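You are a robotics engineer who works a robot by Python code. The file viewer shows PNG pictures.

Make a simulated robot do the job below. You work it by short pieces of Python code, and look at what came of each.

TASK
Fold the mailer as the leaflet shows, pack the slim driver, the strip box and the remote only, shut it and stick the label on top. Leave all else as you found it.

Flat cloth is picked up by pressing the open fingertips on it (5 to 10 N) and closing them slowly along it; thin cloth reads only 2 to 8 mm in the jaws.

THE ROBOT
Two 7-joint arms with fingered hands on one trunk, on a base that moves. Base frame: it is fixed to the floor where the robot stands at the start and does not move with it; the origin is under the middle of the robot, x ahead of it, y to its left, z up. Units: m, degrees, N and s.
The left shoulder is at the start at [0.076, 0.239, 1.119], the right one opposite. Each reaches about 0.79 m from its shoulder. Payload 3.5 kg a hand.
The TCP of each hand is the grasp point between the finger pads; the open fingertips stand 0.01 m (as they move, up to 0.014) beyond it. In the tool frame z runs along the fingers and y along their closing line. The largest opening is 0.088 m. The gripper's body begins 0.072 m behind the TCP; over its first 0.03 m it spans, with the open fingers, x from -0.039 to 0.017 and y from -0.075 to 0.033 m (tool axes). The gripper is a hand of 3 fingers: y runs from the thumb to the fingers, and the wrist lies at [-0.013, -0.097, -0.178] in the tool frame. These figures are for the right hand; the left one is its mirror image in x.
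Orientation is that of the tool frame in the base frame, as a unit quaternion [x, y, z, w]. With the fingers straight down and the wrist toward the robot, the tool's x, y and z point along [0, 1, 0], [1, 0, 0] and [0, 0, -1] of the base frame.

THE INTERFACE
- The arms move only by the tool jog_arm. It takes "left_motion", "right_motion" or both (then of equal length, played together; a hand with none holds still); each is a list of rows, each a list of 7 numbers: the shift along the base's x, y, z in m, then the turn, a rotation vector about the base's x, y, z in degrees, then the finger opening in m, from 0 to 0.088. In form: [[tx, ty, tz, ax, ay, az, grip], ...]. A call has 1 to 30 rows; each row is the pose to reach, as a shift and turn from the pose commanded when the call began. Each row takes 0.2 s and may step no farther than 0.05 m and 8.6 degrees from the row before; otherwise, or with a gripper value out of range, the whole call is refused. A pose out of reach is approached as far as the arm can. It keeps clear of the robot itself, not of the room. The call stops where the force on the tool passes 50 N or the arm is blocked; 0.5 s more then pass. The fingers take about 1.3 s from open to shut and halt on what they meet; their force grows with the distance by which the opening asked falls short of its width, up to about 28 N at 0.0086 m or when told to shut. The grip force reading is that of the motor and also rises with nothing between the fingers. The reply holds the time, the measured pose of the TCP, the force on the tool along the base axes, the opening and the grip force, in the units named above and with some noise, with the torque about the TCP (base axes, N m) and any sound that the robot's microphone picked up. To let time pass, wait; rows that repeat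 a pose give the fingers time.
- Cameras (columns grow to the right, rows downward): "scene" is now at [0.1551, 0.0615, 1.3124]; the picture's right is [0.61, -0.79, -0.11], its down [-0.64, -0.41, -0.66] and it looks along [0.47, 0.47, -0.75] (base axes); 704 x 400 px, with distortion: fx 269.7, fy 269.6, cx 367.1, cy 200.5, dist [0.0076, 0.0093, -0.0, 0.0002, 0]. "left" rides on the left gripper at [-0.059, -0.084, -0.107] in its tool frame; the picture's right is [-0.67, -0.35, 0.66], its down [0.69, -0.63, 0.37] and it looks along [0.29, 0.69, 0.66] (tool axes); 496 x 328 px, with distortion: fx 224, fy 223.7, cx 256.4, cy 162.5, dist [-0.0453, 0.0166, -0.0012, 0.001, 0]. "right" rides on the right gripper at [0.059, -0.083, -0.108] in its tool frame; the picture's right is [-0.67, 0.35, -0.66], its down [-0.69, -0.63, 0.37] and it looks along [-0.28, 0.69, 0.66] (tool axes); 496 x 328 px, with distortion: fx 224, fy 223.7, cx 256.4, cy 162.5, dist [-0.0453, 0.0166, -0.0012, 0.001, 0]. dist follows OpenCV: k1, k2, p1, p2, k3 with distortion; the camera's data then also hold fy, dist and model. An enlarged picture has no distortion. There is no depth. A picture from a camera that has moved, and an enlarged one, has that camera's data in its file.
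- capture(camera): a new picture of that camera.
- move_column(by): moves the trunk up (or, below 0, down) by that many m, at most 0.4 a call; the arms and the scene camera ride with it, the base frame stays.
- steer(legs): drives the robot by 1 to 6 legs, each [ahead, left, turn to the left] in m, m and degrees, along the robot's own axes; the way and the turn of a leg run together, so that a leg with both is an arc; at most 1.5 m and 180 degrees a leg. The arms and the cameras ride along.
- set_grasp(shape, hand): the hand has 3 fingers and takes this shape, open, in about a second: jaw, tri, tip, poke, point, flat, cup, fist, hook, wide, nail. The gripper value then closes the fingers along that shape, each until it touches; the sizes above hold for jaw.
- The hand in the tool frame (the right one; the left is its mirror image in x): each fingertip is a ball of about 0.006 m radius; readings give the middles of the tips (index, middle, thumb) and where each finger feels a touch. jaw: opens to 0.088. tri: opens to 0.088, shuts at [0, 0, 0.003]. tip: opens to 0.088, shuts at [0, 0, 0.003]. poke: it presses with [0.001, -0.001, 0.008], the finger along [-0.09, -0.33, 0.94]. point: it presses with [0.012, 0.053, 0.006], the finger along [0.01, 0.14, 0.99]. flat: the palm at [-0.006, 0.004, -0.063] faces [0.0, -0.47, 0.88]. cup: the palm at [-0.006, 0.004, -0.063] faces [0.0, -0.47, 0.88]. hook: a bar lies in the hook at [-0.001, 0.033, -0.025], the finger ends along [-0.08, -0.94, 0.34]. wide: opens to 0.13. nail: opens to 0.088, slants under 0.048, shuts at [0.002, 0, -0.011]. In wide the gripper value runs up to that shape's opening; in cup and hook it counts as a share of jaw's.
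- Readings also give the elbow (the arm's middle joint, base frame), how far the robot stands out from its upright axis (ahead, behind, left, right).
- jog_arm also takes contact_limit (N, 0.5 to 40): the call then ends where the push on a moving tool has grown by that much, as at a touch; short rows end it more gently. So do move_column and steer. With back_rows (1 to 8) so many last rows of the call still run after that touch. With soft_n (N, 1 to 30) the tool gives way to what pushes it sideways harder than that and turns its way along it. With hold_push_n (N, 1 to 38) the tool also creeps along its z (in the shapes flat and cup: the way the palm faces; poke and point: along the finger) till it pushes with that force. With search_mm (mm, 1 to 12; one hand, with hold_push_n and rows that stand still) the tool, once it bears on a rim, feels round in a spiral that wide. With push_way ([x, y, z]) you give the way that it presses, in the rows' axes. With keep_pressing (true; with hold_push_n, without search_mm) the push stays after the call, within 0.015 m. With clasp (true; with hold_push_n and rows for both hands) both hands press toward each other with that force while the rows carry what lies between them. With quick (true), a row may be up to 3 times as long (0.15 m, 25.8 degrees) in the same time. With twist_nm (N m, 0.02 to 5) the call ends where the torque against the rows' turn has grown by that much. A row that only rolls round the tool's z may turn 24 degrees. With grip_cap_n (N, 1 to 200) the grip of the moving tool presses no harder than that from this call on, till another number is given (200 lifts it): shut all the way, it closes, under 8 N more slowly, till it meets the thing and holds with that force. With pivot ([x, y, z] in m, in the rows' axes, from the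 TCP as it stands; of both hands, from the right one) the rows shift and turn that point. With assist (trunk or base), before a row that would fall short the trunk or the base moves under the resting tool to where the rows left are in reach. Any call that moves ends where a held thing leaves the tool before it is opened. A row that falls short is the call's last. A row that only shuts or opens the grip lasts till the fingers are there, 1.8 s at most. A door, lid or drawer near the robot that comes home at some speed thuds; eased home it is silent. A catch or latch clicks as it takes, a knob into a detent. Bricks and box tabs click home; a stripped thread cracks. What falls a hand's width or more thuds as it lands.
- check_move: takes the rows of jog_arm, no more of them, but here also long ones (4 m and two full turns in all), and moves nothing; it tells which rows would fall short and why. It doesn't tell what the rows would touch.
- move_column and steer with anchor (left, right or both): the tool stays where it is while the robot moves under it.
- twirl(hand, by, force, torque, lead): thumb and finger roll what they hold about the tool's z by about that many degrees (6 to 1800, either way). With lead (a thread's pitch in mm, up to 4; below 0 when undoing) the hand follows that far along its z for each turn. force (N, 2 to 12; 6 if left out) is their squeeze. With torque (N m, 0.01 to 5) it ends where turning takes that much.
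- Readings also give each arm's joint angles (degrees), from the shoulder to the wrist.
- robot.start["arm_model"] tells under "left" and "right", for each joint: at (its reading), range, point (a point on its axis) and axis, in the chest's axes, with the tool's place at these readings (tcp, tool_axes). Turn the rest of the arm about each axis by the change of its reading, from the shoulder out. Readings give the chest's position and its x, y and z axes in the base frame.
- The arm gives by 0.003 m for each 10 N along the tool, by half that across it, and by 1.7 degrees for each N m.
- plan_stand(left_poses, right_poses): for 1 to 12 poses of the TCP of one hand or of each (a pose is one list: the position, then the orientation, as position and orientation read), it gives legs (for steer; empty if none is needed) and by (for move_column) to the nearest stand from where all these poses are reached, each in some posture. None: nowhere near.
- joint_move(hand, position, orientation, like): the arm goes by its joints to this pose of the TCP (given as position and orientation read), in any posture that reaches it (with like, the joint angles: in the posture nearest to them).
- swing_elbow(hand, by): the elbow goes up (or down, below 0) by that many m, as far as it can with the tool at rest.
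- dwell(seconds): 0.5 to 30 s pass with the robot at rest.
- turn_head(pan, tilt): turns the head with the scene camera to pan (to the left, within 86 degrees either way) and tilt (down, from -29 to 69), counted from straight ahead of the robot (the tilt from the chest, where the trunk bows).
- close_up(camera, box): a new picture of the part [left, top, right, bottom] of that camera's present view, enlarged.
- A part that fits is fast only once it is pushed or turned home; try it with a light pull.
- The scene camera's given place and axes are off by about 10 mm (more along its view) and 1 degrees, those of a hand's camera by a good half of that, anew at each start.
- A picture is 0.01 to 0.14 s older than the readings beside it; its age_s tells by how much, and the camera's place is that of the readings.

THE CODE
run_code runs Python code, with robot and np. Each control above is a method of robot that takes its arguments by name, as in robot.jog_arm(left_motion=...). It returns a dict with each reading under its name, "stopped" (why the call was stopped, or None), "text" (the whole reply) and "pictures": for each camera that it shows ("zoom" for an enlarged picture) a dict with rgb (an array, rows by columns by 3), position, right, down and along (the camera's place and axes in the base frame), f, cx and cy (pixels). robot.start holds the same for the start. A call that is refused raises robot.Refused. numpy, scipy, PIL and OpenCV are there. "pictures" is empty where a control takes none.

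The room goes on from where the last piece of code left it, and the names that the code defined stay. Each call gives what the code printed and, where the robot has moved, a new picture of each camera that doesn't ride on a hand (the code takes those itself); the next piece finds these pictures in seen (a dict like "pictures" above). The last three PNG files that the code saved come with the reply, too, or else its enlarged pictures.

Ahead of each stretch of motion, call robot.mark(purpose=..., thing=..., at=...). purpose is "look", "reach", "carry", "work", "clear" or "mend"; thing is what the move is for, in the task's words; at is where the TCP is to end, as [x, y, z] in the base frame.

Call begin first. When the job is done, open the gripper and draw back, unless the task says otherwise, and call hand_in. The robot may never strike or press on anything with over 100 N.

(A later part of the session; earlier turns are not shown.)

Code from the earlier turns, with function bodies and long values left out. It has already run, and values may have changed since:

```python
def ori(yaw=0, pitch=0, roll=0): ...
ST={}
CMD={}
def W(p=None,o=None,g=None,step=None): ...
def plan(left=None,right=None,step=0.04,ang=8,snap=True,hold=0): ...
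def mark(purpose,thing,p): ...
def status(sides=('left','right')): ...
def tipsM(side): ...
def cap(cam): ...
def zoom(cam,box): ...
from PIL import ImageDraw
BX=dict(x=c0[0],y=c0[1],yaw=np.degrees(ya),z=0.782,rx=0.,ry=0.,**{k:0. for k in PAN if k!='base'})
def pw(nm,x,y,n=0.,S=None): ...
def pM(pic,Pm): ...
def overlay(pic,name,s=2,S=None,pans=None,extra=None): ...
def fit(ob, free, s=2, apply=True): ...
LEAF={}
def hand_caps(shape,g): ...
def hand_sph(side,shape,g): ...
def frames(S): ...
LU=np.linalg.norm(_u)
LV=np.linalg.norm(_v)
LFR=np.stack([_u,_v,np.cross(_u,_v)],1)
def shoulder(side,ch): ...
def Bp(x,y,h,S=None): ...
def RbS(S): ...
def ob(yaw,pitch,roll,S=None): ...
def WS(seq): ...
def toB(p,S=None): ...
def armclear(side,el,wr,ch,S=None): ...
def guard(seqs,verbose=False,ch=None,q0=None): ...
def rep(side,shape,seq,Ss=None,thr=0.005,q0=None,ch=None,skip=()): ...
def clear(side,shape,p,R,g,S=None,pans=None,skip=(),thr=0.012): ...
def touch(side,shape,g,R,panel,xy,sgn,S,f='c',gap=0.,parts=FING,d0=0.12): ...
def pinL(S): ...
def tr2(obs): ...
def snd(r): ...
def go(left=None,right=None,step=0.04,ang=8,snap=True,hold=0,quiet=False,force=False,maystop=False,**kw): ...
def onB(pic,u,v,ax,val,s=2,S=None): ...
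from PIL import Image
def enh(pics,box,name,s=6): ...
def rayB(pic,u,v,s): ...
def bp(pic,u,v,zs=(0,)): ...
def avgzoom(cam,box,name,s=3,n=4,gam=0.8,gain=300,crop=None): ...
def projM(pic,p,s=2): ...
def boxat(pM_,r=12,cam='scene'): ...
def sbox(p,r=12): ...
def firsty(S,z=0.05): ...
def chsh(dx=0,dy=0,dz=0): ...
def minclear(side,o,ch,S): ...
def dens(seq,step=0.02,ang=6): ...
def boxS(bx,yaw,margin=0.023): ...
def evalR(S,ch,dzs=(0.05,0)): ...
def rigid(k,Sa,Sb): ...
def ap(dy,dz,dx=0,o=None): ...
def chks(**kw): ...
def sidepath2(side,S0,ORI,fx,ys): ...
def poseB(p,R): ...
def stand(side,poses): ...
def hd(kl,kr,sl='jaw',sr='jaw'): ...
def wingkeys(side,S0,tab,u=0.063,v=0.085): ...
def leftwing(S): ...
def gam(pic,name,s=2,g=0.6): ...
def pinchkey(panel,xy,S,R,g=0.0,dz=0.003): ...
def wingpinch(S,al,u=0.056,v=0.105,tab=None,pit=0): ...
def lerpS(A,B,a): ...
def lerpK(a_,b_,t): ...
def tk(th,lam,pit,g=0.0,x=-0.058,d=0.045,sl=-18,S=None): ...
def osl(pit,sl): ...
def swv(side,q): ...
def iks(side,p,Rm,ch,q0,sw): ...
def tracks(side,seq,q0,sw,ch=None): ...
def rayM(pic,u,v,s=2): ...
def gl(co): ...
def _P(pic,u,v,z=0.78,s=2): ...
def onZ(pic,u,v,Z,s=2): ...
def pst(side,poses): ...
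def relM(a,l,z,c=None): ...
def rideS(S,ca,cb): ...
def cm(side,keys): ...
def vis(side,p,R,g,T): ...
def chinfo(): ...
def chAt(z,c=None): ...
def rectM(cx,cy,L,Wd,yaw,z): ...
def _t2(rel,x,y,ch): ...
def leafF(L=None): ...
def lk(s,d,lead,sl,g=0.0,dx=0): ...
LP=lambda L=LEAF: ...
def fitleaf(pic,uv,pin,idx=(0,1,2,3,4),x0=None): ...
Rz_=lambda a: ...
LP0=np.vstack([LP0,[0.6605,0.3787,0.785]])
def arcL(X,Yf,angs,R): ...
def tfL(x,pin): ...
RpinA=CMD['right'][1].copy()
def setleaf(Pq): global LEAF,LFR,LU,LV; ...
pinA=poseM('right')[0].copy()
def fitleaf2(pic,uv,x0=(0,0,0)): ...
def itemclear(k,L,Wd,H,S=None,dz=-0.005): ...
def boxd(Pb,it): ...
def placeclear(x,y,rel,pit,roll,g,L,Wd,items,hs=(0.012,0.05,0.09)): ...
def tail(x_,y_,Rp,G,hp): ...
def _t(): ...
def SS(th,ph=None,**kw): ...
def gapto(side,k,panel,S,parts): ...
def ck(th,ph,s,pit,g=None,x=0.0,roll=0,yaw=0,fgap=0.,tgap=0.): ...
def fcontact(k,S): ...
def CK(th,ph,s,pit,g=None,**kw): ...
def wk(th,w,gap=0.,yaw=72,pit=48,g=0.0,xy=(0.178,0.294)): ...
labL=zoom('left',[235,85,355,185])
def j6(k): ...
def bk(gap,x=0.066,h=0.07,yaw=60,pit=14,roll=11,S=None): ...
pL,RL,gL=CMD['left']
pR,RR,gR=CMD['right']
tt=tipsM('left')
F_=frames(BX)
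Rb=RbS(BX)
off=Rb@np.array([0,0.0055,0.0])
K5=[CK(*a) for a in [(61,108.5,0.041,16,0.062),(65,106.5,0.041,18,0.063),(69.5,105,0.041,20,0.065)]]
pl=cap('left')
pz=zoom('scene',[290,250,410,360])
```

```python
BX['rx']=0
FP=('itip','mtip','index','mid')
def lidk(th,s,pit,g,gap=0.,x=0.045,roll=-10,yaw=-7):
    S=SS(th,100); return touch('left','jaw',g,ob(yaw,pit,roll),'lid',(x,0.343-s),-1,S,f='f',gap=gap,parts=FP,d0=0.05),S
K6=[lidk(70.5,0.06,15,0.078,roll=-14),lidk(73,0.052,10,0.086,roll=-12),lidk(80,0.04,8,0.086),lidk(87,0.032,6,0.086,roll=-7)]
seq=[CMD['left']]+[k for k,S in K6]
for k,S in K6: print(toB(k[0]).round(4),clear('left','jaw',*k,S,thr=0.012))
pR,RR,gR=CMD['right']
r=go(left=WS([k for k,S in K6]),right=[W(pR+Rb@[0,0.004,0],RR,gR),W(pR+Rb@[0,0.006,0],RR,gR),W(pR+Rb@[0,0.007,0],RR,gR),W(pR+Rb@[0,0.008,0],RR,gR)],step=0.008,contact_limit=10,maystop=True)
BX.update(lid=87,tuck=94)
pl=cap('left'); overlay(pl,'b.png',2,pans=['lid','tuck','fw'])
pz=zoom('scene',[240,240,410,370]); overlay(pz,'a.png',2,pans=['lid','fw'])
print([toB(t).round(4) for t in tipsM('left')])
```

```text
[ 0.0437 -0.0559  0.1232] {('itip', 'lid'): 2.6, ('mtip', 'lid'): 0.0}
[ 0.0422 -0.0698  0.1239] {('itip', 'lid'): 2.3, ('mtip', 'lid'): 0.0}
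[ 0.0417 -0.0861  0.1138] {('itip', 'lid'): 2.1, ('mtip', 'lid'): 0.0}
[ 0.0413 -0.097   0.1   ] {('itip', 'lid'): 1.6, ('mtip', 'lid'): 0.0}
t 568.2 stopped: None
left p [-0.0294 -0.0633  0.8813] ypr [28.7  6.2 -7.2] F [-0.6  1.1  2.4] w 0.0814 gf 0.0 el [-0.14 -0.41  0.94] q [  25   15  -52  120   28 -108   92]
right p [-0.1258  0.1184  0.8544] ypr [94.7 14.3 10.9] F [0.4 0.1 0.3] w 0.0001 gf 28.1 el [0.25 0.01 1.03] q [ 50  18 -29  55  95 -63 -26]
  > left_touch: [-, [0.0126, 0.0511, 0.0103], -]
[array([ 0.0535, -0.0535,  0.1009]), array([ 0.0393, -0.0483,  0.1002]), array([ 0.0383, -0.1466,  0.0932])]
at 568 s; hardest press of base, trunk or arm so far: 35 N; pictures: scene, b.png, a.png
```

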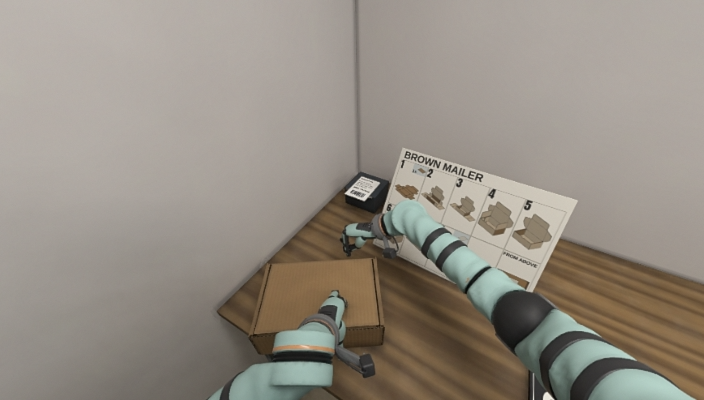

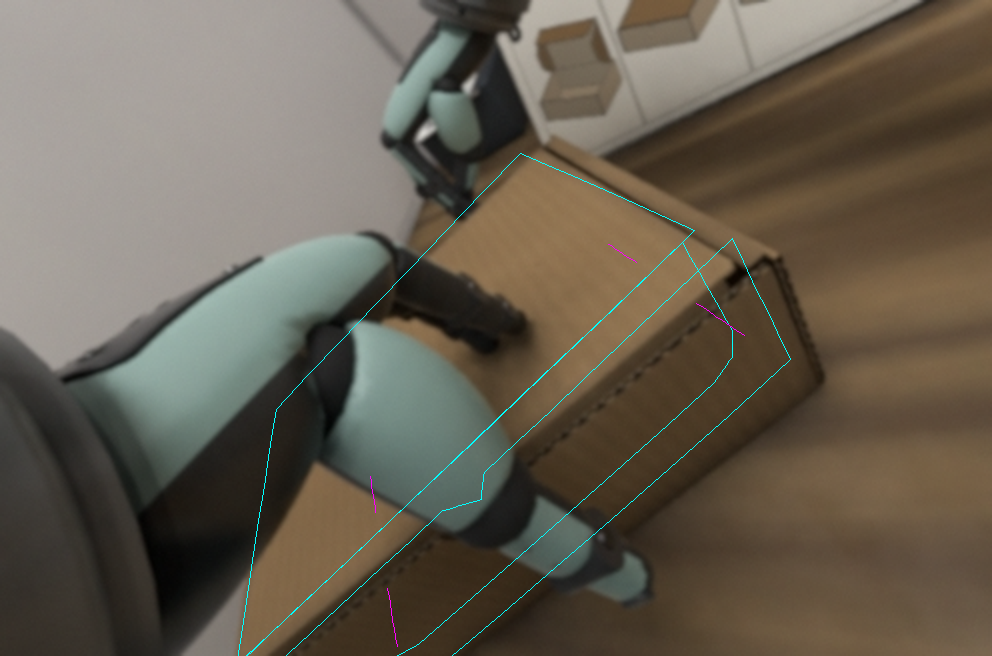

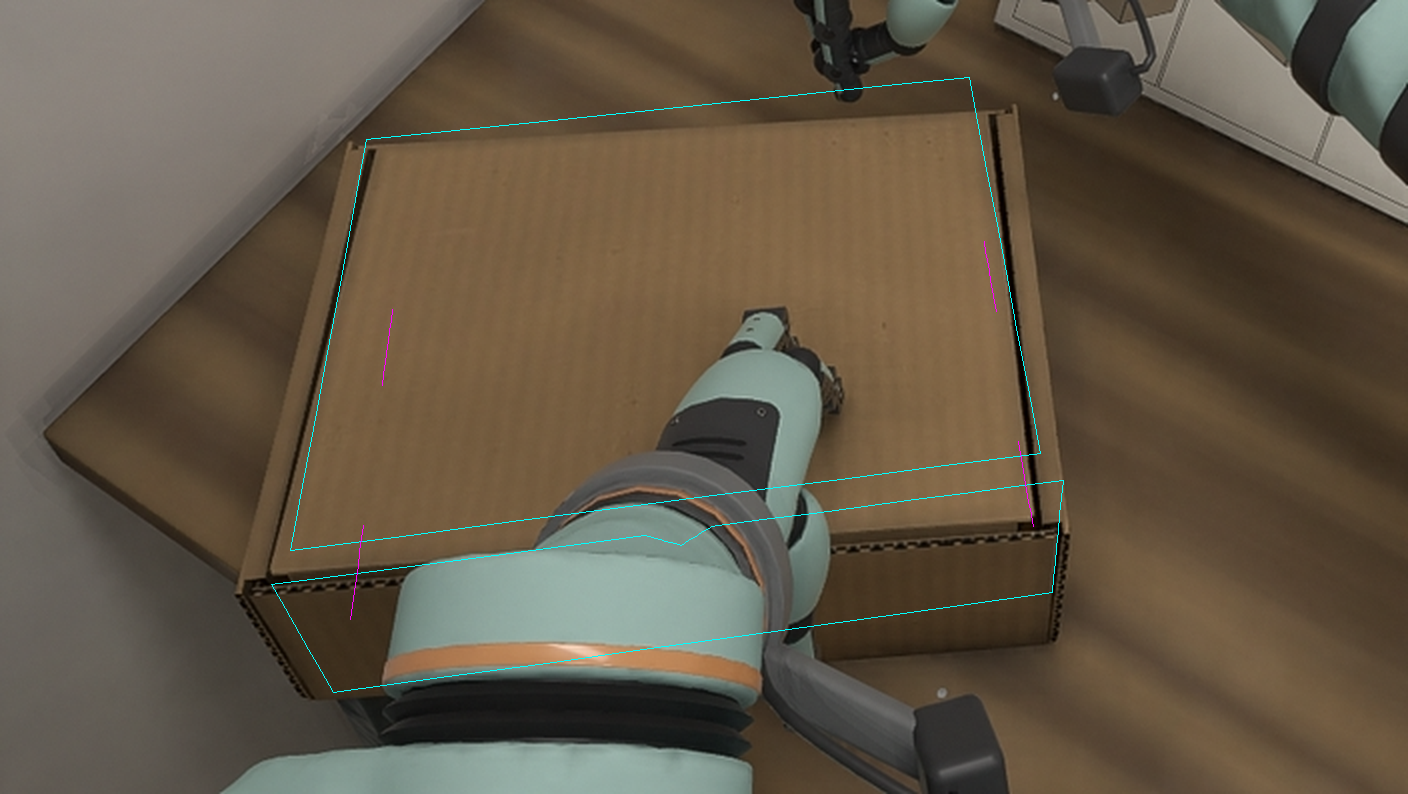

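```python
pL,RL,gL=CMD['left']
r=go(left=[W(pL+[0,0,-0.014],RL,gL)],step=0.002,hold=1,contact_limit=6,maystop=True)
print([toB(t).round(4) for t in tipsM('left')]); print(snd(r))
pl=cap('left'); gam(pl,'b.png',2,0.7)
pz=zoom('scene',[240,240,410,370]); gam(pz,'a.png',2,0.8)
```

```text
t 570.3 stopped: stopped in row 8 (left hand): the force on the tool changed by as much as was asked; the commanded pose now lies on the row's line, as far along as the tool got
left p [-0.0304 -0.0641  0.8732] ypr [28.4  6.6 -7.2] F [0.6 0.3 2. ] w 0.0813 gf 0.2 el [-0.15 -0.41  0.94] q [  24   16  -53  119   26 -105   92]
  > left_touch: [-, [0.0119, 0.0498, 0.0097], -]
[array([ 0.0523, -0.0536,  0.0931]), array([ 0.038 , -0.0485,  0.0921]), array([ 0.0368, -0.1466,  0.0847])]
["stopped in row 8 (left hand): the force on the tool changed by as much as was asked; the commanded pose now lies on the row's line, as far along as the tool got"]
at 570 s; hardest press of base, trunk or arm so far: 35 N; pictures: scene, b.png, a.png
```

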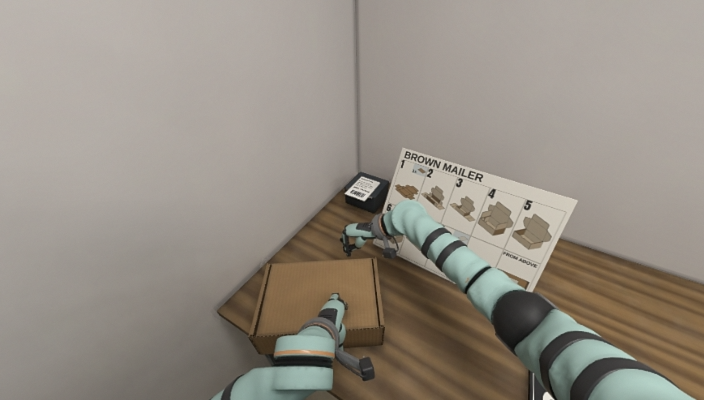

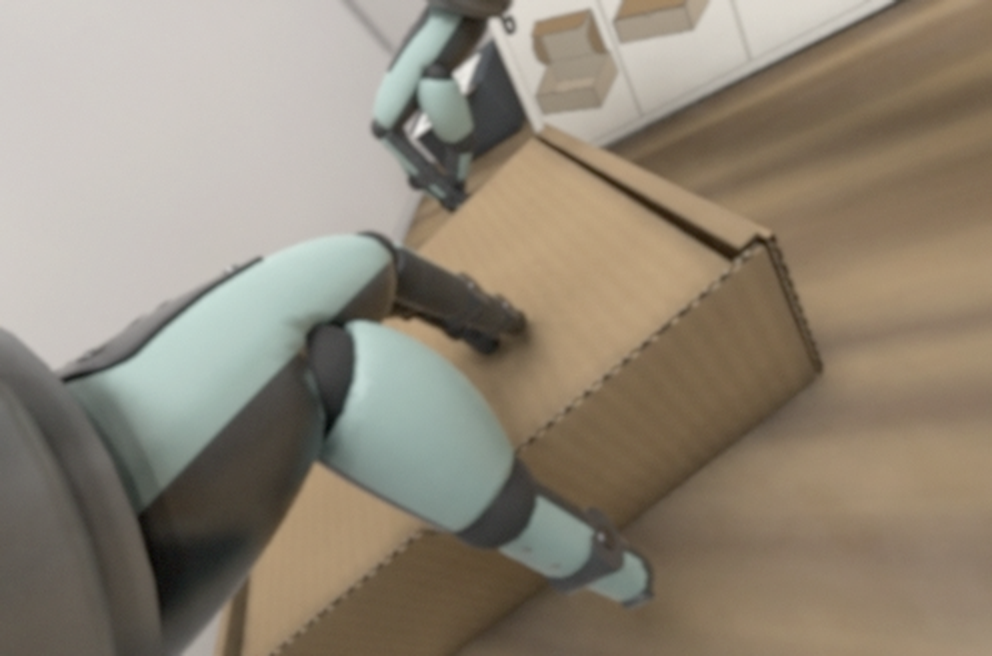

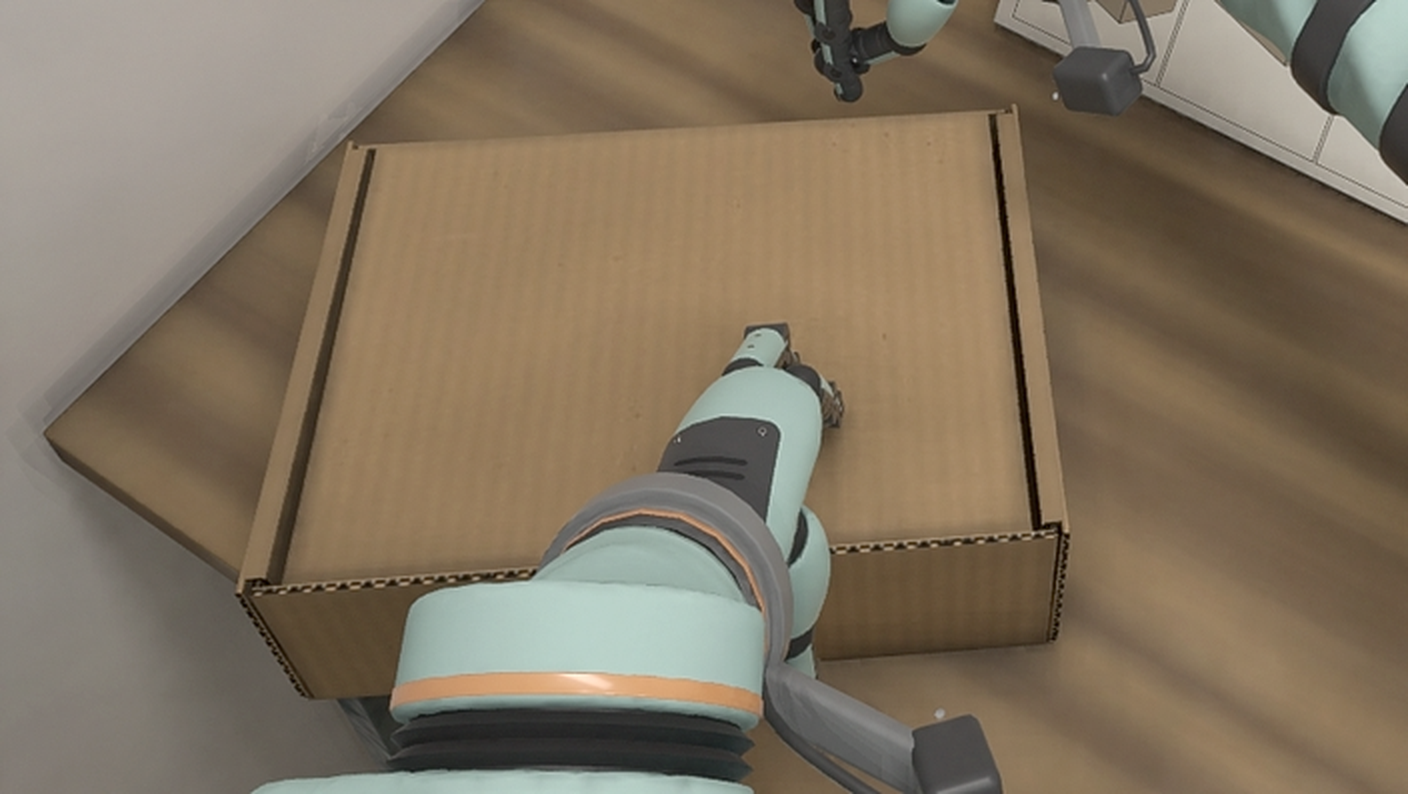

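```python
BX.update(lid=91,tuck=90,rx=0,wL=91,wR=90)
fit([(pz,'fw',(0.13,-0.1735),(1057,534)),(pz,'fw',(0.13,-0.0878),(1048,641)),(pz,'fw',(-0.13,-0.1735),(253,592)),(pz,'fw',(-0.13,-0.0878),(313,697)),(pz,'lid',(0.1227,0.174),(991,112)),(pz,'lid',(-0.1227,0.174),(376,147)),
     (pl,'fw',(0.13,-0.1735),(763,242)),(pl,'fw',(0.13,-0.0878),(815,372)),(pl,'lid',(0.1227,0.174),(533,135))],['x','y','yaw'])
overlay(pz,'a.png',2,pans=['lid','fw','tL','tR'])
eyA=LFR[:,1]
appA=pinA+eyA*0.052
Rl=[CMD['right'],(CMD['right'][0]+[0.005,0.01,0.045],ori(88,12,8),0.0),(np.array([-0.06,0.16,0.99]),ori(62,6,5),0.01),(np.array([0.03,0.25,1.08]),ori(25,-2,6),0.035),(np.array([0.1,0.345,1.095]),RpinA,0.045),(appA,RpinA,0.045)]
dR=dens(Rl,0.05,10); qR=rep('right','jaw',dR,thr=0.02)
Lh=[CMD['left'],(CMD['left'][0]+[0,0,0.025],CMD['left'][1],0.086),(Bp(-0.02,-0.05,0.15),ob(-18,22,-5),0.04),(Bp(-0.085,0.02,0.15),ob(-25,38,0),0.0)]
qL=rep('left','jaw',dens(Lh,0.05,10),thr=0.02)
for z in (1.07,1.0):
    q,el,e,wr=iks('left',Lh[-1][0],Lh[-1][1],chAt(z),qL,swv('left',qL)); print(z,q.round(),el.round(3),round(e,4),armclear('left',el,wr,chAt(z)))
```

```text
{'x': -0.1153, 'y': -0.0169, 'yaw': 32.325} res mm [ 0.9 -0.5  0.   0.7  1.8  0.1  3.4  1.3 -0.7 -1.3  2.5 -1.5 -2.   2.7
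  0.3  5.  -1.1  3.9]
0 [-0.126  0.118  0.854] g0.000 [ 51  17 -29  52  95 -63 -28]  el [0.25 0.01 1.03] thumb/bw:13.2 ttip/bw:16.8 thumb/lid:13.2 ttip/lid:17.0 
1 [-0.121  0.128  0.9  ] g0.000 [ 51  22 -33  66  85 -62  -8]  el [0.27 0.03 1.04]  
2 [-0.1    0.139  0.93 ] g0.003 [ 50  28 -34  77  77 -66  12]  el [0.29 0.04 1.05]  
3 [-0.08   0.149  0.96 ] g0.007 [ 51  32 -33  86  72 -72  29]  el [0.31 0.05 1.06]  
4 [-0.06  0.16  0.99] g0.010 [ 52  35 -33  92  70 -81  44]  el [0.32 0.06 1.07]  
5 [-0.038  0.182  1.012] g0.016 [ 54  39 -31  93  71 -87  55]  el [0.33 0.07 1.08]  
6 [-0.015  0.205  1.035] g0.022 [ 56  41 -30  93  74 -94  65]  el [0.34 0.08 1.1 ]  
7 [0.008 0.228 1.058] g0.029 [  58   44  -29   92   77 -101   74]  el [0.34 0.09 1.12]  
8 [0.03 0.25 1.08] g0.035 [  62   46  -29   89   81 -108   82]  el [0.34 0.09 1.14]  
9 [0.053 0.282 1.085] g0.038 [  63   48  -28   82   82 -110   86]  el [0.35 0.1  1.15]  
10 [0.077 0.313 1.09 ] g0.042 [  66   48  -28   74   83 -112   89]  el [0.34 0.1  1.16]  
11 [0.1   0.345 1.095] g0.045 [  69   48  -28   64   82 -113   90]  el [0.33 0.1  1.18]  
12 [0.111 0.374 1.07 ] g0.045 [  70   47  -28   54   77 -104   81]  el [0.33 0.1  1.18]  
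0 [-0.03  -0.064  0.873] g0.086 [  25   17  -52  119   27 -104   92]  el [-0.15 -0.41  0.94] mid/lid:16.1 itip/lid:2.5 mtip/lid:0.7 index/lid:18.0 
1 [-0.03  -0.064  0.898] g0.086 [  25   15  -49  122   30 -110   92]  el [-0.14 -0.41  0.94]  
2 [-0.068 -0.067  0.915] g0.063 [ 27  27 -50 127  28 -96  85]  el [-0.19 -0.43  0.96]  
3 [-0.105 -0.07   0.932] g0.040 [ 28  39 -49 130  23 -78  79]  el [-0.24 -0.46  1.  ]  
4 [-0.152 -0.058  0.932] g0.020 [ 27  46 -48 125  12 -58  74]  el [-0.26 -0.49  1.02]  
5 [-0.198 -0.045  0.932] g0.000 [ 25  50 -45 117  -1 -37  72]  el [-0.27 -0.51  1.03]  ARM-wall:25
1.07 [ 38.  59. -28. 142.  34. -65.  71.] [-0.329 -0.465  0.926] 0.0 {'wall': np.float64(-0.03583823898387167), 'counter': np.float64(0.6566738719584497), 'table': np.float64(0.19144561522832781), 'leaf': np.float64(0.4685032100411512), 'box': np.float64(0.10999295651359153)}
1.0 [ 50.  63. -18. 149.  54. -81.  77.] [-0.361 -0.423  0.888] 0.0 {'wall': np.float64(-0.06829237701119101), 'counter': np.float64(0.675353568062157), 'table': np.float64(0.191442014174267), 'leaf': np.float64(0.4685040769565884), 'box': np.float64(0.10999033325606491)}
at 570 s; hardest press of base, trunk or arm so far: 35 N; pictures: a.png
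```

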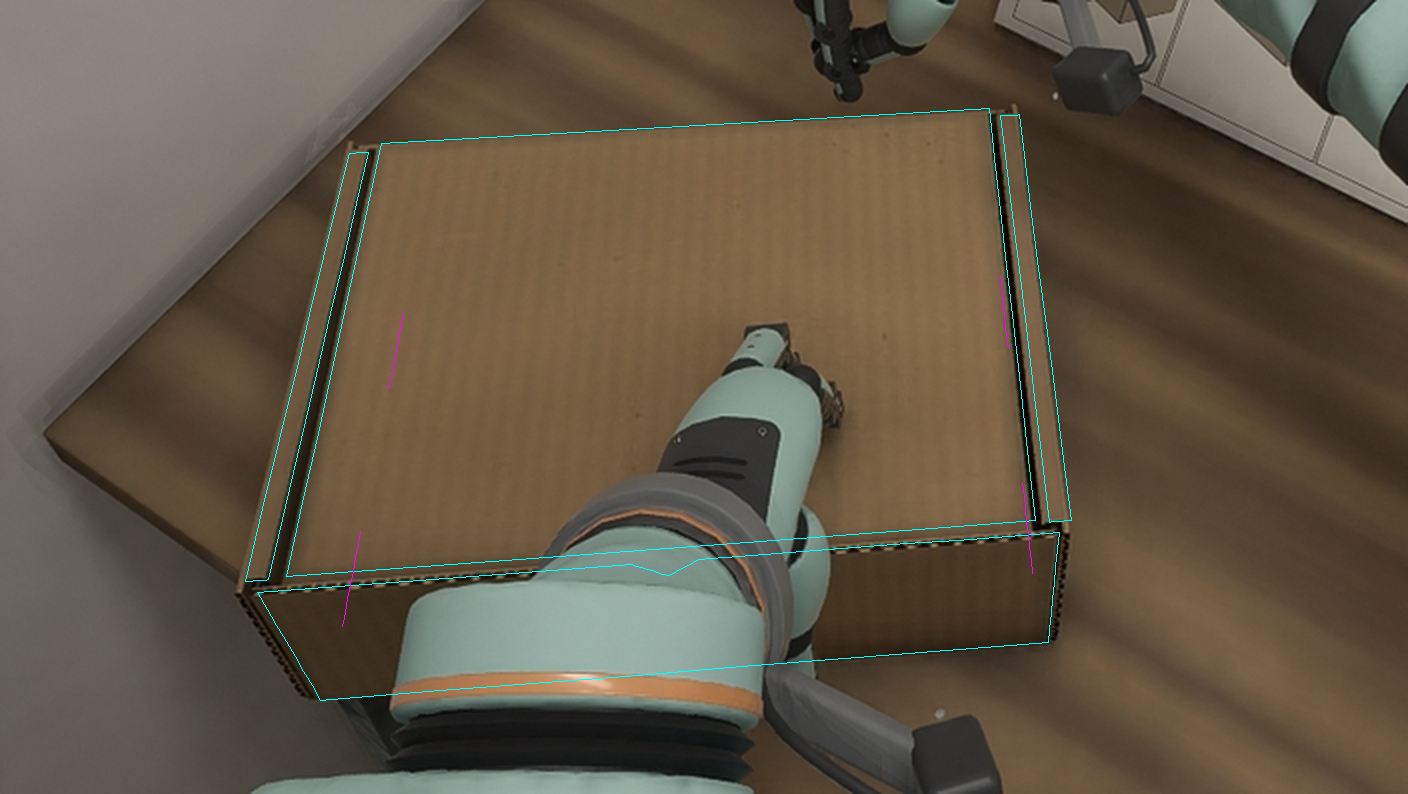

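```python
Lh=[CMD['left'],(CMD['left'][0]+[0,0,0.03],CMD['left'][1],0.086),(Bp(0.0,-0.055,0.2),ob(-3,8,-9),0.05),(Bp(-0.06,0.0,0.305),ob(-3,10,-12),0.02)]
qL=rep('left','jaw',dens(Lh,0.05,10),thr=0.02)
for dz in (0.16,):
    z=1.213-dz; q,el,e,wr=iks('left',Lh[-1][0]-[0,0,dz],Lh[-1][1],chAt(z),qL,swv('left',qL)); print(z,q.round(),el.round(3),round(e,4),armclear('left',el,wr,chAt(z)))
sq=plan(WS(Lh[1:]),WS(Rl[1:]),0.04,8,False); print(len(sq['left']),min(hd(a,b)[0] for a,b in zip(sq['left'],sq['right']))); guard(sq,True)
print([ (i,c) for i,c in enumerate(clear('right','jaw',*k,thr=0.015) for k in sq['right']) if c])
```

```text
0 [-0.03  -0.064  0.873] g0.086 [  25   17  -52  119   27 -104   92]  el [-0.15 -0.41  0.94] mid/lid:16.1 itip/lid:2.5 mtip/lid:0.7 index/lid:18.0 
1 [-0.03  -0.064  0.903] g0.086 [  25   14  -49  122   31 -112   92]  el [-0.14 -0.4   0.94]  
2 [-0.058 -0.064  0.943] g0.068 [  27   14  -41  126   38 -118   90]  el [-0.15 -0.4   0.95]  
3 [-0.086 -0.063  0.982] g0.050 [  29   14  -33  129   47 -124   89]  el [-0.15 -0.38  0.95]  
4 [-0.113 -0.059  1.017] g0.040 [  32   13  -25  130   55 -130   88]  el [-0.16 -0.37  0.96]  
5 [-0.139 -0.054  1.052] g0.030 [  37   13  -18  129   63 -135   88]  el [-0.17 -0.35  0.98]  
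6 [-0.166 -0.049  1.087] g0.020 [  42   14  -11  126   71 -139   89]  el [-0.18 -0.33  1.  ]  
1.0530000000000002 [  49.   12.  -10.  138.   93. -169.  115.] [-0.195 -0.285  0.816] 0.0 {'wall': np.float64(0.09784788096200131), 'counter': np.float64(0.6062747795351084), 'table': np.float64(0.08321397241434764), 'leaf': np.float64(0.4515525358578902), 'box': np.float64(0.05431595993364672)}
14 0.098
guard left {'wall': np.float64(0.112), 'counter': np.float64(0.532), 'table': np.float64(0.217), 'leaf': np.float64(0.431), 'box': np.float64(0.158)} err 0.000 q end [  42.   13.  -11.  126.   71. -139.   89.] q2 13.0 15.0 q4 121.0 130.0 |q6| 109.0 139.0 el [-0.18 -0.33  1.  ]
guard right {'wall': np.float64(0.312), 'counter': np.float64(0.311), 'table': np.float64(0.192), 'leaf': np.float64(0.123), 'box': np.float64(0.132)} err 0.000 q end [  70.   47.  -28.   54.   77. -104.   80.] q2 22.0 48.0 q4 54.0 93.0 |q6| 62.0 113.0 el [0.33 0.1  1.18]
[]
at 570 s; hardest press of base, trunk or arm so far: 35 N; pictures: none, as the robot has not moved
```

```python
zs=zoom('scene',[338,170,394,214]); gam(zs,'a.png',2,0.7)
print(zs['rgb'].shape, labL['rgb'].shape)
```

```text
(397, 704, 3) (324, 496, 3)
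at 570 s; hardest press of base, trunk or arm so far: 35 N; pictures: a.png
```

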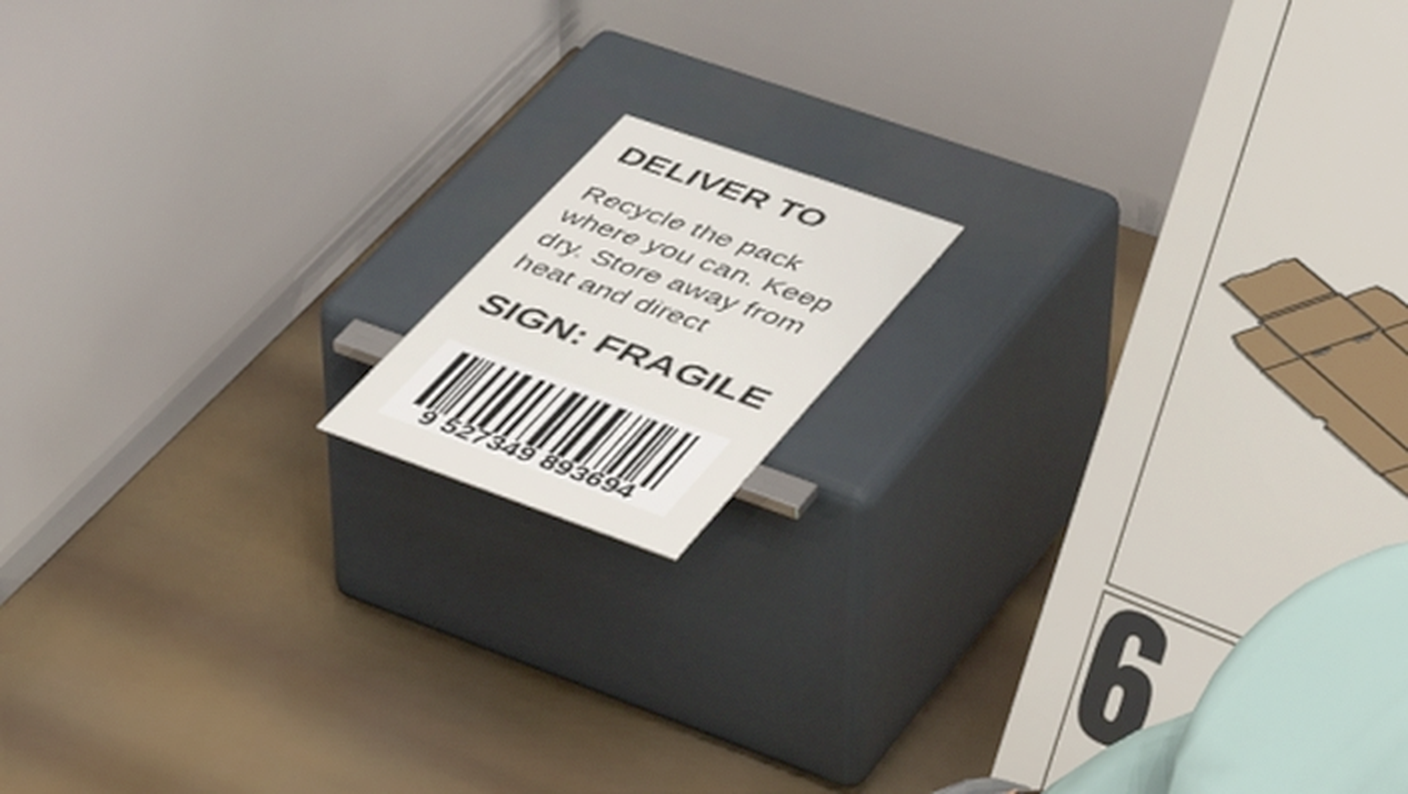

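```python
obsL={'NL':((330,533),(317,429)),'NR':((571,479),(679,560)),'FR':((552,201),(965,228)),'FL':((342,263),(626,114)),'lipR':((607,408),(800,513)),'lipL':((301,480),(335,348)),'pFRb':((692,501),(852,790))}
LB={}
for k,(a,b) in obsL.items():
    p,e=tr2([(labL,*a),(zs,*b)]); LB[k]=p; print(k,p.round(4),np.round(e,4),'| on z=.851: L',onZ(labL,*a,0.851).round(4),'S',onZ(zs,*b,0.851).round(4))
print(onZ(labL,692,501,0.78).round(4),onZ(zs,852,790,0.78).round(4))
C_,_=hand_caps('jaw',0.0)
for c in C_[:7]: print(c[0],np.round(c[1],3),np.round(c[2],3),c[3])
```

```text
NL [-0.2653  0.3291  0.8493] [0.0005 0.0005] | on z=.851: L [-0.2641  0.3281  0.851 ] S [-0.2645  0.327   0.851 ]
NR [-0.186   0.3241  0.8537] [0.0007 0.0007] | on z=.851: L [-0.1863  0.3268  0.851 ] S [-0.1878  0.3262  0.851 ]
FR [-0.1827  0.4353  0.8569] [0.001 0.001] | on z=.851: L [-0.184   0.4432  0.851 ] S [-0.1859  0.4411  0.851 ]
FL [-0.2621  0.4438  0.8516] [0.0011 0.0011] | on z=.851: L [-0.2621  0.4459  0.851 ] S [-0.2626  0.443   0.851 ]
lipR [-0.1735  0.3473  0.8527] [0.0007 0.0007] | on z=.851: L [-0.1736  0.3494  0.851 ] S [-0.1747  0.3483  0.851 ]
lipL [-0.2796  0.3585  0.8429] [0.0004 0.0004] | on z=.851: L [-0.2751  0.3521  0.851 ] S [-0.2743  0.3494  0.851 ]
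pFRb [-0.1653  0.3586  0.7786] [0.0017 0.0017] | on z=.851: L [-0.1533  0.3097  0.851 ] S [-0.1333  0.2871  0.851 ]
[-0.1641  0.3593  0.78  ] [-0.1654  0.3555  0.78  ]
ttip [ 0.    -0.006  0.003] [ 0.    -0.016 -0.016] 0.0063
thumb [ 0.    -0.016 -0.016] [ 0.    -0.029 -0.041] 0.0072
thumb [ 0.    -0.029 -0.041] [ 0.    -0.014 -0.076] 0.012
itip [0.005 0.006 0.003] [ 0.005  0.018 -0.009] 0.0062
index [ 0.005  0.018 -0.009] [ 0.005  0.032 -0.026] 0.0068
index [ 0.005  0.032 -0.026] [ 0.005  0.032 -0.064] 0.0072
mid [-0.014  0.03  -0.066] [-0.011  0.032 -0.026] 0.0072
at 570 s; hardest press of base, trunk or arm so far: 35 N; pictures: none, as the robot has not moved
```

```python
LBc=np.array([[-0.2643,0.3275,0.851],[-0.187,0.3265,0.851],[-0.185,0.442,0.851],[-0.2623,0.4445,0.851]])
def cubd(Pw,c,hs,R=np.eye(3)):
    q=np.abs((Pw-c)@R)-hs; return np.linalg.norm(np.maximum(q,0),axis=1)+np.minimum(q.max(1),0)
def boxcub(Pw): return cubd(Pw,Bp(0,0,0.043),np.array([0.136,0.09,0.045]),RbS(BX))
def prncub(Pw): return np.minimum(cubd(Pw,np.array([-0.224,0.4105,0.8152]),np.array([0.0595,0.053,0.0352])),cubd(Pw,np.array([-0.2245,0.3535,0.8485]),np.array([0.051,0.005,0.002])))
def armpts(side,el,wr,ch):
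    sh=shoulder(side,ch); t=np.linspace(0,1,13)[:,None]
    return np.vstack([sh+(el-sh)*t[4:],el+(wr-el)*t]),np.r_[np.linspace(0.06,0.065,9),np.interp(np.linspace(0,8,13),range(9),[.065,.06,.055,.05,.048,.046,.046,.052,.058])]
def fullclear(side,k,el,wr,ch):
    Pn,Rn,Nn=hand_sph(side,'jaw',k[2]); Pw=Pn@k[1].T+k[0]; Pa,Ra=armpts(side,el,wr,ch); a=armclear(side,el,wr,ch)
    hb=boxcub(Pw)-Rn; hp_=prncub(Pw)-Rn
    return dict(hbox=(round(hb.min(),3),str(Nn[hb.argmin()])),hprn=(round(hp_.min(),4),str(Nn[hp_.argmin()])),htab=round((Pw[:,2]-Rn-0.78).min(),3),abox=round((boxcub(Pa)-Ra).min(),3),atab=round(a['table'],3),awall=round(a['wall'],3),aleaf=round(a['leaf'],3))
def labk(psi,pit,g=0.0,c=(-0.203,0.3385,0.851),back=0.0):
    R=ori(psi,pit,0); return (np.array(c)-R@np.array([0,0,0.003])-back*np.array([-np.sin(np.radians(psi)),np.cos(np.radians(psi)),0]),R,g)
LEAFcur=(dict(LEAF),LFR.copy(),LU,LV); setleaf(LP0)
q0=np.array([45,25,-20,55,110,-40,-40.])
for z in (1.0,1.05,1.09):
    ch=chAt(z)
    for psi in (35,45,55,65):
        k=labk(psi,60)
        for sw in (55,):
            q,el,e,wr=iks('right',k[0],k[1],ch,q0,sw)
            print(z,psi,'d %.3f'%np.linalg.norm(wr-shoulder('right',ch)),q.round(),'e%.3f'%e,el.round(2),fullclear('right',k,el,wr,ch))
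LEAF,LFR,LU,LV=LEAFcur
```

```text
1.0 35 d 0.530 [ 69.  24. -36.  70. -31. -48.  96.] e0.000 [0.2  0.09 0.83] {'hbox': (np.float64(-0.009), 'wrist'), 'hprn': (np.float64(-0.0003), 'mtip'), 'htab': np.float64(0.015), 'abox': np.float64(-0.015), 'atab': np.float64(-0.015), 'awall': np.float64(0.225), 'aleaf': np.float64(0.06)}
1.0 45 d 0.527 [ 67.  28. -34.  71. -32. -33.  92.] e0.000 [0.22 0.1  0.83] {'hbox': (np.float64(0.009), 'wrist'), 'hprn': (np.float64(-0.0007), 'mtip'), 'htab': np.float64(0.015), 'abox': np.float64(0.012), 'atab': np.float64(-0.015), 'awall': np.float64(0.251), 'aleaf': np.float64(0.048)}
1.0 55 d 0.533 [ 67.  31. -34.  69. 137.  17. -98.] e0.000 [0.23 0.11 0.84] {'hbox': (np.float64(0.04), 'wrist'), 'hprn': (np.float64(-0.0008), 'mtip'), 'htab': np.float64(0.015), 'abox': np.float64(0.044), 'atab': np.float64(-0.007), 'awall': np.float64(0.272), 'aleaf': np.float64(0.041)}
1.0 65 d 0.546 [ 68.  31. -30.  63. 135.  -3. -86.] e0.000 [0.23 0.11 0.84] {'hbox': (np.float64(0.073), 'cam'), 'hprn': (np.float64(-0.0009), 'mtip'), 'htab': np.float64(0.015), 'abox': np.float64(0.078), 'atab': np.float64(-0.003), 'awall': np.float64(0.288), 'aleaf': np.float64(0.037)}
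1.05 35 d 0.561 [ 67.  18. -38.  55. 111.  42. -90.] e0.000 [0.19 0.06 0.88] {'hbox': (np.float64(-0.009), 'wrist'), 'hprn': (np.float64(-0.0003), 'mtip'), 'htab': np.float64(0.015), 'abox': np.float64(-0.018), 'atab': np.float64(0.019), 'awall': np.float64(0.225), 'aleaf': np.float64(0.11)}
1.05 45 d 0.559 [ 65.  22. -37.  56. 109.  27. -79.] e0.000 [0.21 0.07 0.88] {'hbox': (np.float64(0.009), 'wrist'), 'hprn': (np.float64(-0.0007), 'mtip'), 'htab': np.float64(0.015), 'abox': np.float64(0.009), 'atab': np.float64(0.019), 'awall': np.float64(0.251), 'aleaf': np.float64(0.096)}
1.05 55 d 0.565 [ 66.  25. -36.  53.  85.  14. -46.] e0.000 [0.22 0.08 0.89] {'hbox': (np.float64(0.04), 'wrist'), 'hprn': (np.float64(-0.0008), 'mtip'), 'htab': np.float64(0.015), 'abox': np.float64(0.042), 'atab': np.float64(0.019), 'awall': np.float64(0.272), 'aleaf': np.float64(0.085)}
1.05 65 d 0.578 [ 68.  26. -35.  46.   9.  16.  31.] e0.000 [0.21 0.09 0.9 ] {'hbox': (np.float64(0.073), 'cam'), 'hprn': (np.float64(-0.0009), 'mtip'), 'htab': np.float64(0.015), 'abox': np.float64(0.075), 'atab': np.float64(0.019), 'awall': np.float64(0.288), 'aleaf': np.float64(0.08)}
1.09 35 d 0.589 [ 68.  11. -37.  35.  91.  38. -68.] e0.000 [0.16 0.03 0.93] {'hbox': (np.float64(-0.009), 'wrist'), 'hprn': (np.float64(-0.0003), 'mtip'), 'htab': np.float64(0.015), 'abox': np.float64(-0.024), 'atab': np.float64(0.019), 'awall': np.float64(0.225), 'aleaf': np.float64(0.163)}
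1.09 45 d 0.587 [ 66.  15. -37.  37.  78.  26. -48.] e0.000 [0.18 0.05 0.93] {'hbox': (np.float64(0.009), 'wrist'), 'hprn': (np.float64(-0.0007), 'mtip'), 'htab': np.float64(0.015), 'abox': np.float64(0.006), 'atab': np.float64(0.019), 'awall': np.float64(0.251), 'aleaf': np.float64(0.143)}
1.09 55 d 0.593 [ 67.  17. -35.  32.  37.  22.  -4.] e0.000 [0.18 0.05 0.94] {'hbox': (np.float64(0.04), 'wrist'), 'hprn': (np.float64(-0.0008), 'mtip'), 'htab': np.float64(0.015), 'abox': np.float64(0.039), 'atab': np.float64(0.019), 'awall': np.float64(0.272), 'aleaf': np.float64(0.131)}
1.09 65 d 0.603 [  73.   10.   11.   14.  143.  -40. -122.] e0.002 [0.16 0.05 0.97] {'hbox': (np.float64(0.073), 'cam'), 'hprn': (np.float64(-0.0009), 'mtip'), 'htab': np.float64(0.015), 'abox': np.float64(0.065), 'atab': np.float64(0.021), 'awall': np.float64(0.289), 'aleaf': np.float64(0.143)}
at 570 s; hardest press of base, trunk or arm so far: 35 N; pictures: none, as the robot has not moved
```

```python
ch=chAt(1.07); print('swv now',swv('left',np.array(ST['left_joint angles'])),'planned',swv('left',qL))
for pos in [(-0.05,0.04,0.14),(0.015,0.035,0.095)]:
  for pit,yaw,ro in [(25,0,-15),(35,0,0),(35,0,-15),(35,-10,-20),(45,0,-10),(45,-10,0)]:
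    k=(Bp(*pos),ob(yaw,pit,ro),0.02)
    for sw in (28,38):
        q,el,e,wr=iks('left',k[0],k[1],ch,np.array([45,15,-20,125,60,-120,90.]),sw)
        print(pos,pit,yaw,ro,sw,q.round(),'e%.3f'%e,el.round(2),{a:b for a,b in fullclear('left',k,el,wr,ch).items() if a in('hbox','abox','atab','awall')})
```

```text
swv now 33.877217288105406 planned 22.338454940267816
(-0.05, 0.04, 0.14) 25 0 -15 28 [  39.   16.  -19.  135.   38. -115.   81.] e0.000 [-0.19 -0.34  0.81] {'hbox': (np.float64(0.036), 'ttip'), 'abox': np.float64(0.057), 'atab': np.float64(0.122), 'awall': np.float64(0.102)}
(-0.05, 0.04, 0.14) 25 0 -15 38 [  42.   24.  -24.  135.   41. -114.   90.] e0.000 [-0.23 -0.35  0.83] {'hbox': (np.float64(0.036), 'ttip'), 'abox': np.float64(0.064), 'atab': np.float64(0.135), 'awall': np.float64(0.063)}
(-0.05, 0.04, 0.14) 35 0 0 28 [  36.   13.  -27.  135.   15. -107.   66.] e0.000 [-0.17 -0.34  0.8 ] {'hbox': (np.float64(0.034), 'ttip'), 'abox': np.float64(0.063), 'atab': np.float64(0.118), 'awall': np.float64(0.125)}
(-0.05, 0.04, 0.14) 35 0 0 38 [  40.   21.  -31.  136.   20. -111.   76.] e0.000 [-0.21 -0.35  0.82] {'hbox': (np.float64(0.034), 'ttip'), 'abox': np.float64(0.059), 'atab': np.float64(0.126), 'awall': np.float64(0.085)}
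(-0.05, 0.04, 0.14) 35 0 -15 28 [  33.   16.  -24.  137.   19. -100.   76.] e0.000 [-0.18 -0.37  0.79] {'hbox': (np.float64(0.034), 'ttip'), 'abox': np.float64(0.066), 'atab': np.float64(0.13), 'awall': np.float64(0.116)}
(-0.05, 0.04, 0.14) 35 0 -15 38 [  37.   24.  -28.  137.   22. -102.   86.] e0.000 [-0.22 -0.37  0.81] {'hbox': (np.float64(0.034), 'ttip'), 'abox': np.float64(0.066), 'atab': np.float64(0.139), 'awall': np.float64(0.076)}
(-0.05, 0.04, 0.14) 35 -10 -20 28 [ 31.  20. -17. 137.  31. -88.  68.] e0.000 [-0.19 -0.39  0.8 ] {'hbox': (np.float64(0.034), 'ttip'), 'abox': np.float64(0.068), 'atab': np.float64(0.144), 'awall': np.float64(0.099)}
(-0.05, 0.04, 0.14) 35 -10 -20 38 [ 34.  29. -22. 137.  31. -86.  78.] e0.000 [-0.23 -0.4   0.82] {'hbox': (np.float64(0.034), 'ttip'), 'abox': np.float64(0.07), 'atab': np.float64(0.154), 'awall': np.float64(0.061)}
(-0.05, 0.04, 0.14) 45 0 -10 28 [ 29.  16. -29. 136.  -1. -87.  71.] e0.000 [-0.16 -0.39  0.78] {'hbox': (np.float64(0.032), 'ttip'), 'abox': np.float64(0.063), 'atab': np.float64(0.126), 'awall': np.float64(0.129)}
(-0.05, 0.04, 0.14) 45 0 -10 38 [ 33.  23. -34. 137.   2. -92.  81.] e0.000 [-0.2  -0.39  0.8 ] {'hbox': (np.float64(0.032), 'ttip'), 'abox': np.float64(0.063), 'atab': np.float64(0.131), 'awall': np.float64(0.088)}
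(-0.05, 0.04, 0.14) 45 -10 0 28 [ 28.  18. -25. 137.   9. -79.  52.] e0.000 [-0.17 -0.4   0.79] {'hbox': (np.float64(0.032), 'ttip'), 'abox': np.float64(0.063), 'atab': np.float64(0.135), 'awall': np.float64(0.119)}
(-0.05, 0.04, 0.14) 45 -10 0 38 [ 32.  26. -29. 138.   9. -82.  63.] e0.000 [-0.21 -0.4   0.81] {'hbox': (np.float64(0.032), 'ttip'), 'abox': np.float64(0.063), 'atab': np.float64(0.141), 'awall': np.float64(0.078)}
(0.015, 0.035, 0.095) 25 0 -15 28 [  37.    9.  -32.  128.   20. -106.   82.] e0.000 [-0.15 -0.33  0.79] {'hbox': (np.float64(-0.009), 'ttip'), 'abox': np.float64(0.05), 'atab': np.float64(0.098), 'awall': np.float64(0.142)}
(0.015, 0.035, 0.095) 25 0 -15 38 [  41.   17.  -36.  129.   25. -109.   92.] e0.000 [-0.19 -0.33  0.81] {'hbox': (np.float64(-0.009), 'ttip'), 'abox': np.float64(0.044), 'atab': np.float64(0.104), 'awall': np.float64(0.103)}
(0.015, 0.035, 0.095) 35 0 0 28 [  34.    7.  -39.  126.   -1. -101.   70.] e0.000 [-0.13 -0.34  0.79] {'hbox': (np.float64(-0.011), 'ttip'), 'abox': np.float64(0.051), 'atab': np.float64(0.089), 'awall': np.float64(0.16)}
(0.015, 0.035, 0.095) 35 0 0 38 [  40.   14.  -43.  127.    6. -107.   81.] e0.000 [-0.17 -0.33  0.8 ] {'hbox': (np.float64(-0.011), 'ttip'), 'abox': np.float64(0.05), 'atab': np.float64(0.092), 'awall': np.float64(0.122)}
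(0.015, 0.035, 0.095) 35 0 -15 28 [ 32.  10. -37. 129.   2. -93.  81.] e0.000 [-0.14 -0.36  0.78] {'hbox': (np.float64(-0.011), 'ttip'), 'abox': np.float64(0.047), 'atab': np.float64(0.097), 'awall': np.float64(0.15)}
(0.015, 0.035, 0.095) 35 0 -15 38 [ 37.  17. -41. 129.   6. -98.  91.] e0.000 [-0.18 -0.35  0.8 ] {'hbox': (np.float64(-0.011), 'ttip'), 'abox': np.float64(0.047), 'atab': np.float64(0.101), 'awall': np.float64(0.111)}
(0.015, 0.035, 0.095) 35 -10 -20 28 [ 29.  14. -31. 130.  13. -81.  72.] e0.000 [-0.16 -0.38  0.78] {'hbox': (np.float64(-0.011), 'ttip'), 'abox': np.float64(0.039), 'atab': np.float64(0.106), 'awall': np.float64(0.134)}
(0.015, 0.035, 0.095) 35 -10 -20 38 [ 34.  22. -35. 131.  14. -83.  82.] e0.000 [-0.2  -0.38  0.8 ] {'hbox': (np.float64(-0.011), 'ttip'), 'abox': np.float64(0.039), 'atab': np.float64(0.111), 'awall': np.float64(0.094)}
(0.015, 0.035, 0.095) 45 0 -10 28 [ 28.  11. -41. 126. -17. -83.  79.] e0.000 [-0.13 -0.38  0.78] {'hbox': (np.float64(-0.013), 'ttip'), 'abox': np.float64(0.034), 'atab': np.float64(0.085), 'awall': np.float64(0.158)}
(0.015, 0.035, 0.095) 45 0 -10 38 [ 34.  17. -46. 127. -12. -91.  89.] e0.000 [-0.17 -0.37  0.79] {'hbox': (np.float64(-0.013), 'ttip'), 'abox': np.float64(0.034), 'atab': np.float64(0.087), 'awall': np.float64(0.12)}
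(0.015, 0.035, 0.095) 45 -10 0 28 [ 27.  13. -38. 129.  -9. -74.  60.] e0.000 [-0.14 -0.39  0.78] {'hbox': (np.float64(-0.013), 'ttip'), 'abox': np.float64(0.033), 'atab': np.float64(0.091), 'awall': np.float64(0.148)}
(0.015, 0.035, 0.095) 45 -10 0 38 [ 32.  20. -42. 129.  -7. -80.  70.] e0.000 [-0.18 -0.38  0.79] {'hbox': (np.float64(-0.013), 'ttip'), 'abox': np.float64(0.033), 'atab': np.float64(0.093), 'awall': np.float64(0.109)}
at 570 s; hardest press of base, trunk or arm so far: 35 N; pictures: none, as the robot has not moved
```

```python
Lh=[CMD['left'],(CMD['left'][0]+[0,0,0.03],CMD['left'][1],0.086),(Bp(0.0,-0.04,0.195),ob(-2,16,-11),0.05),(Bp(-0.05,0.045,0.29),ob(0,28,-15),0.02)]
sq=plan(WS(Lh[1:]),WS(Rl[1:]),0.04,8,False); print(len(sq['left']),min(hd(a,b)[0] for a,b in zip(sq['left'],sq['right']))); guard(sq,True)
mark('reach','leaflet',pinA)
r=go(left=WS(Lh[1:]),right=WS(Rl[1:]),snap=False)
pr=cap('right'); gam(pr,'b.png',2,0.8)
pz=zoom('scene',[240,240,410,370]); overlay(pz,'a.png',2,pans=['lid'])
im=Image.open('b.png'); dr=ImageDraw.Draw(im)
for t in np.linspace(0.2,0.8,13):
    u,v=(pM(pr,LEAF['TL']+(LEAF['TR']-LEAF['TL'])*t)[0]+.5)*2-.5; dr.ellipse([u-3,v-3,u+3,v+3],outline=(255,0,0))
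im.save('b.png')
```

```text
14 0.098
guard left {'wall': np.float64(0.072), 'counter': np.float64(0.532), 'table': np.float64(0.217), 'leaf': np.float64(0.431), 'box': np.float64(0.165)} err 0.000 q end [  38.   26.  -27.  125.   35. -100.   86.] q2 15.0 26.0 q4 121.0 129.0 |q6| 100.0 112.0 el [-0.22 -0.38  1.  ]
guard right {'wall': np.float64(0.312), 'counter': np.float64(0.311), 'table': np.float64(0.192), 'leaf': np.float64(0.123), 'box': np.float64(0.132)} err 0.000 q end [  70.   47.  -28.   54.   77. -104.   80.] q2 22.0 48.0 q4 54.0 93.0 |q6| 62.0 113.0 el [0.33 0.1  1.18]
t 574.2 stopped: None
left p [-0.1824 -0.0054  1.0678] ypr [ 32.6  27.7 -15.1] F [-0.  -0.1  0.8] w 0.0195 gf 0.1 el [-0.22 -0.38  1.  ] q [  38   25  -27  126   35 -102   86]
right p [0.1095 0.3761 1.0725] ypr [ -2.5 -10.9   7.5] F [ 0.3  0.3 -0.1] w 0.0432 gf 0.0 el [0.32 0.1  1.18] q [  70   48  -28   55   78 -105   81]
  resync left [-0.0008  0.0002 -0.0044]
  resync right [-0.001   0.0024  0.0025]
at 574 s; hardest press of base, trunk or arm so far: 35 N; pictures: scene, a.png, b.png
```

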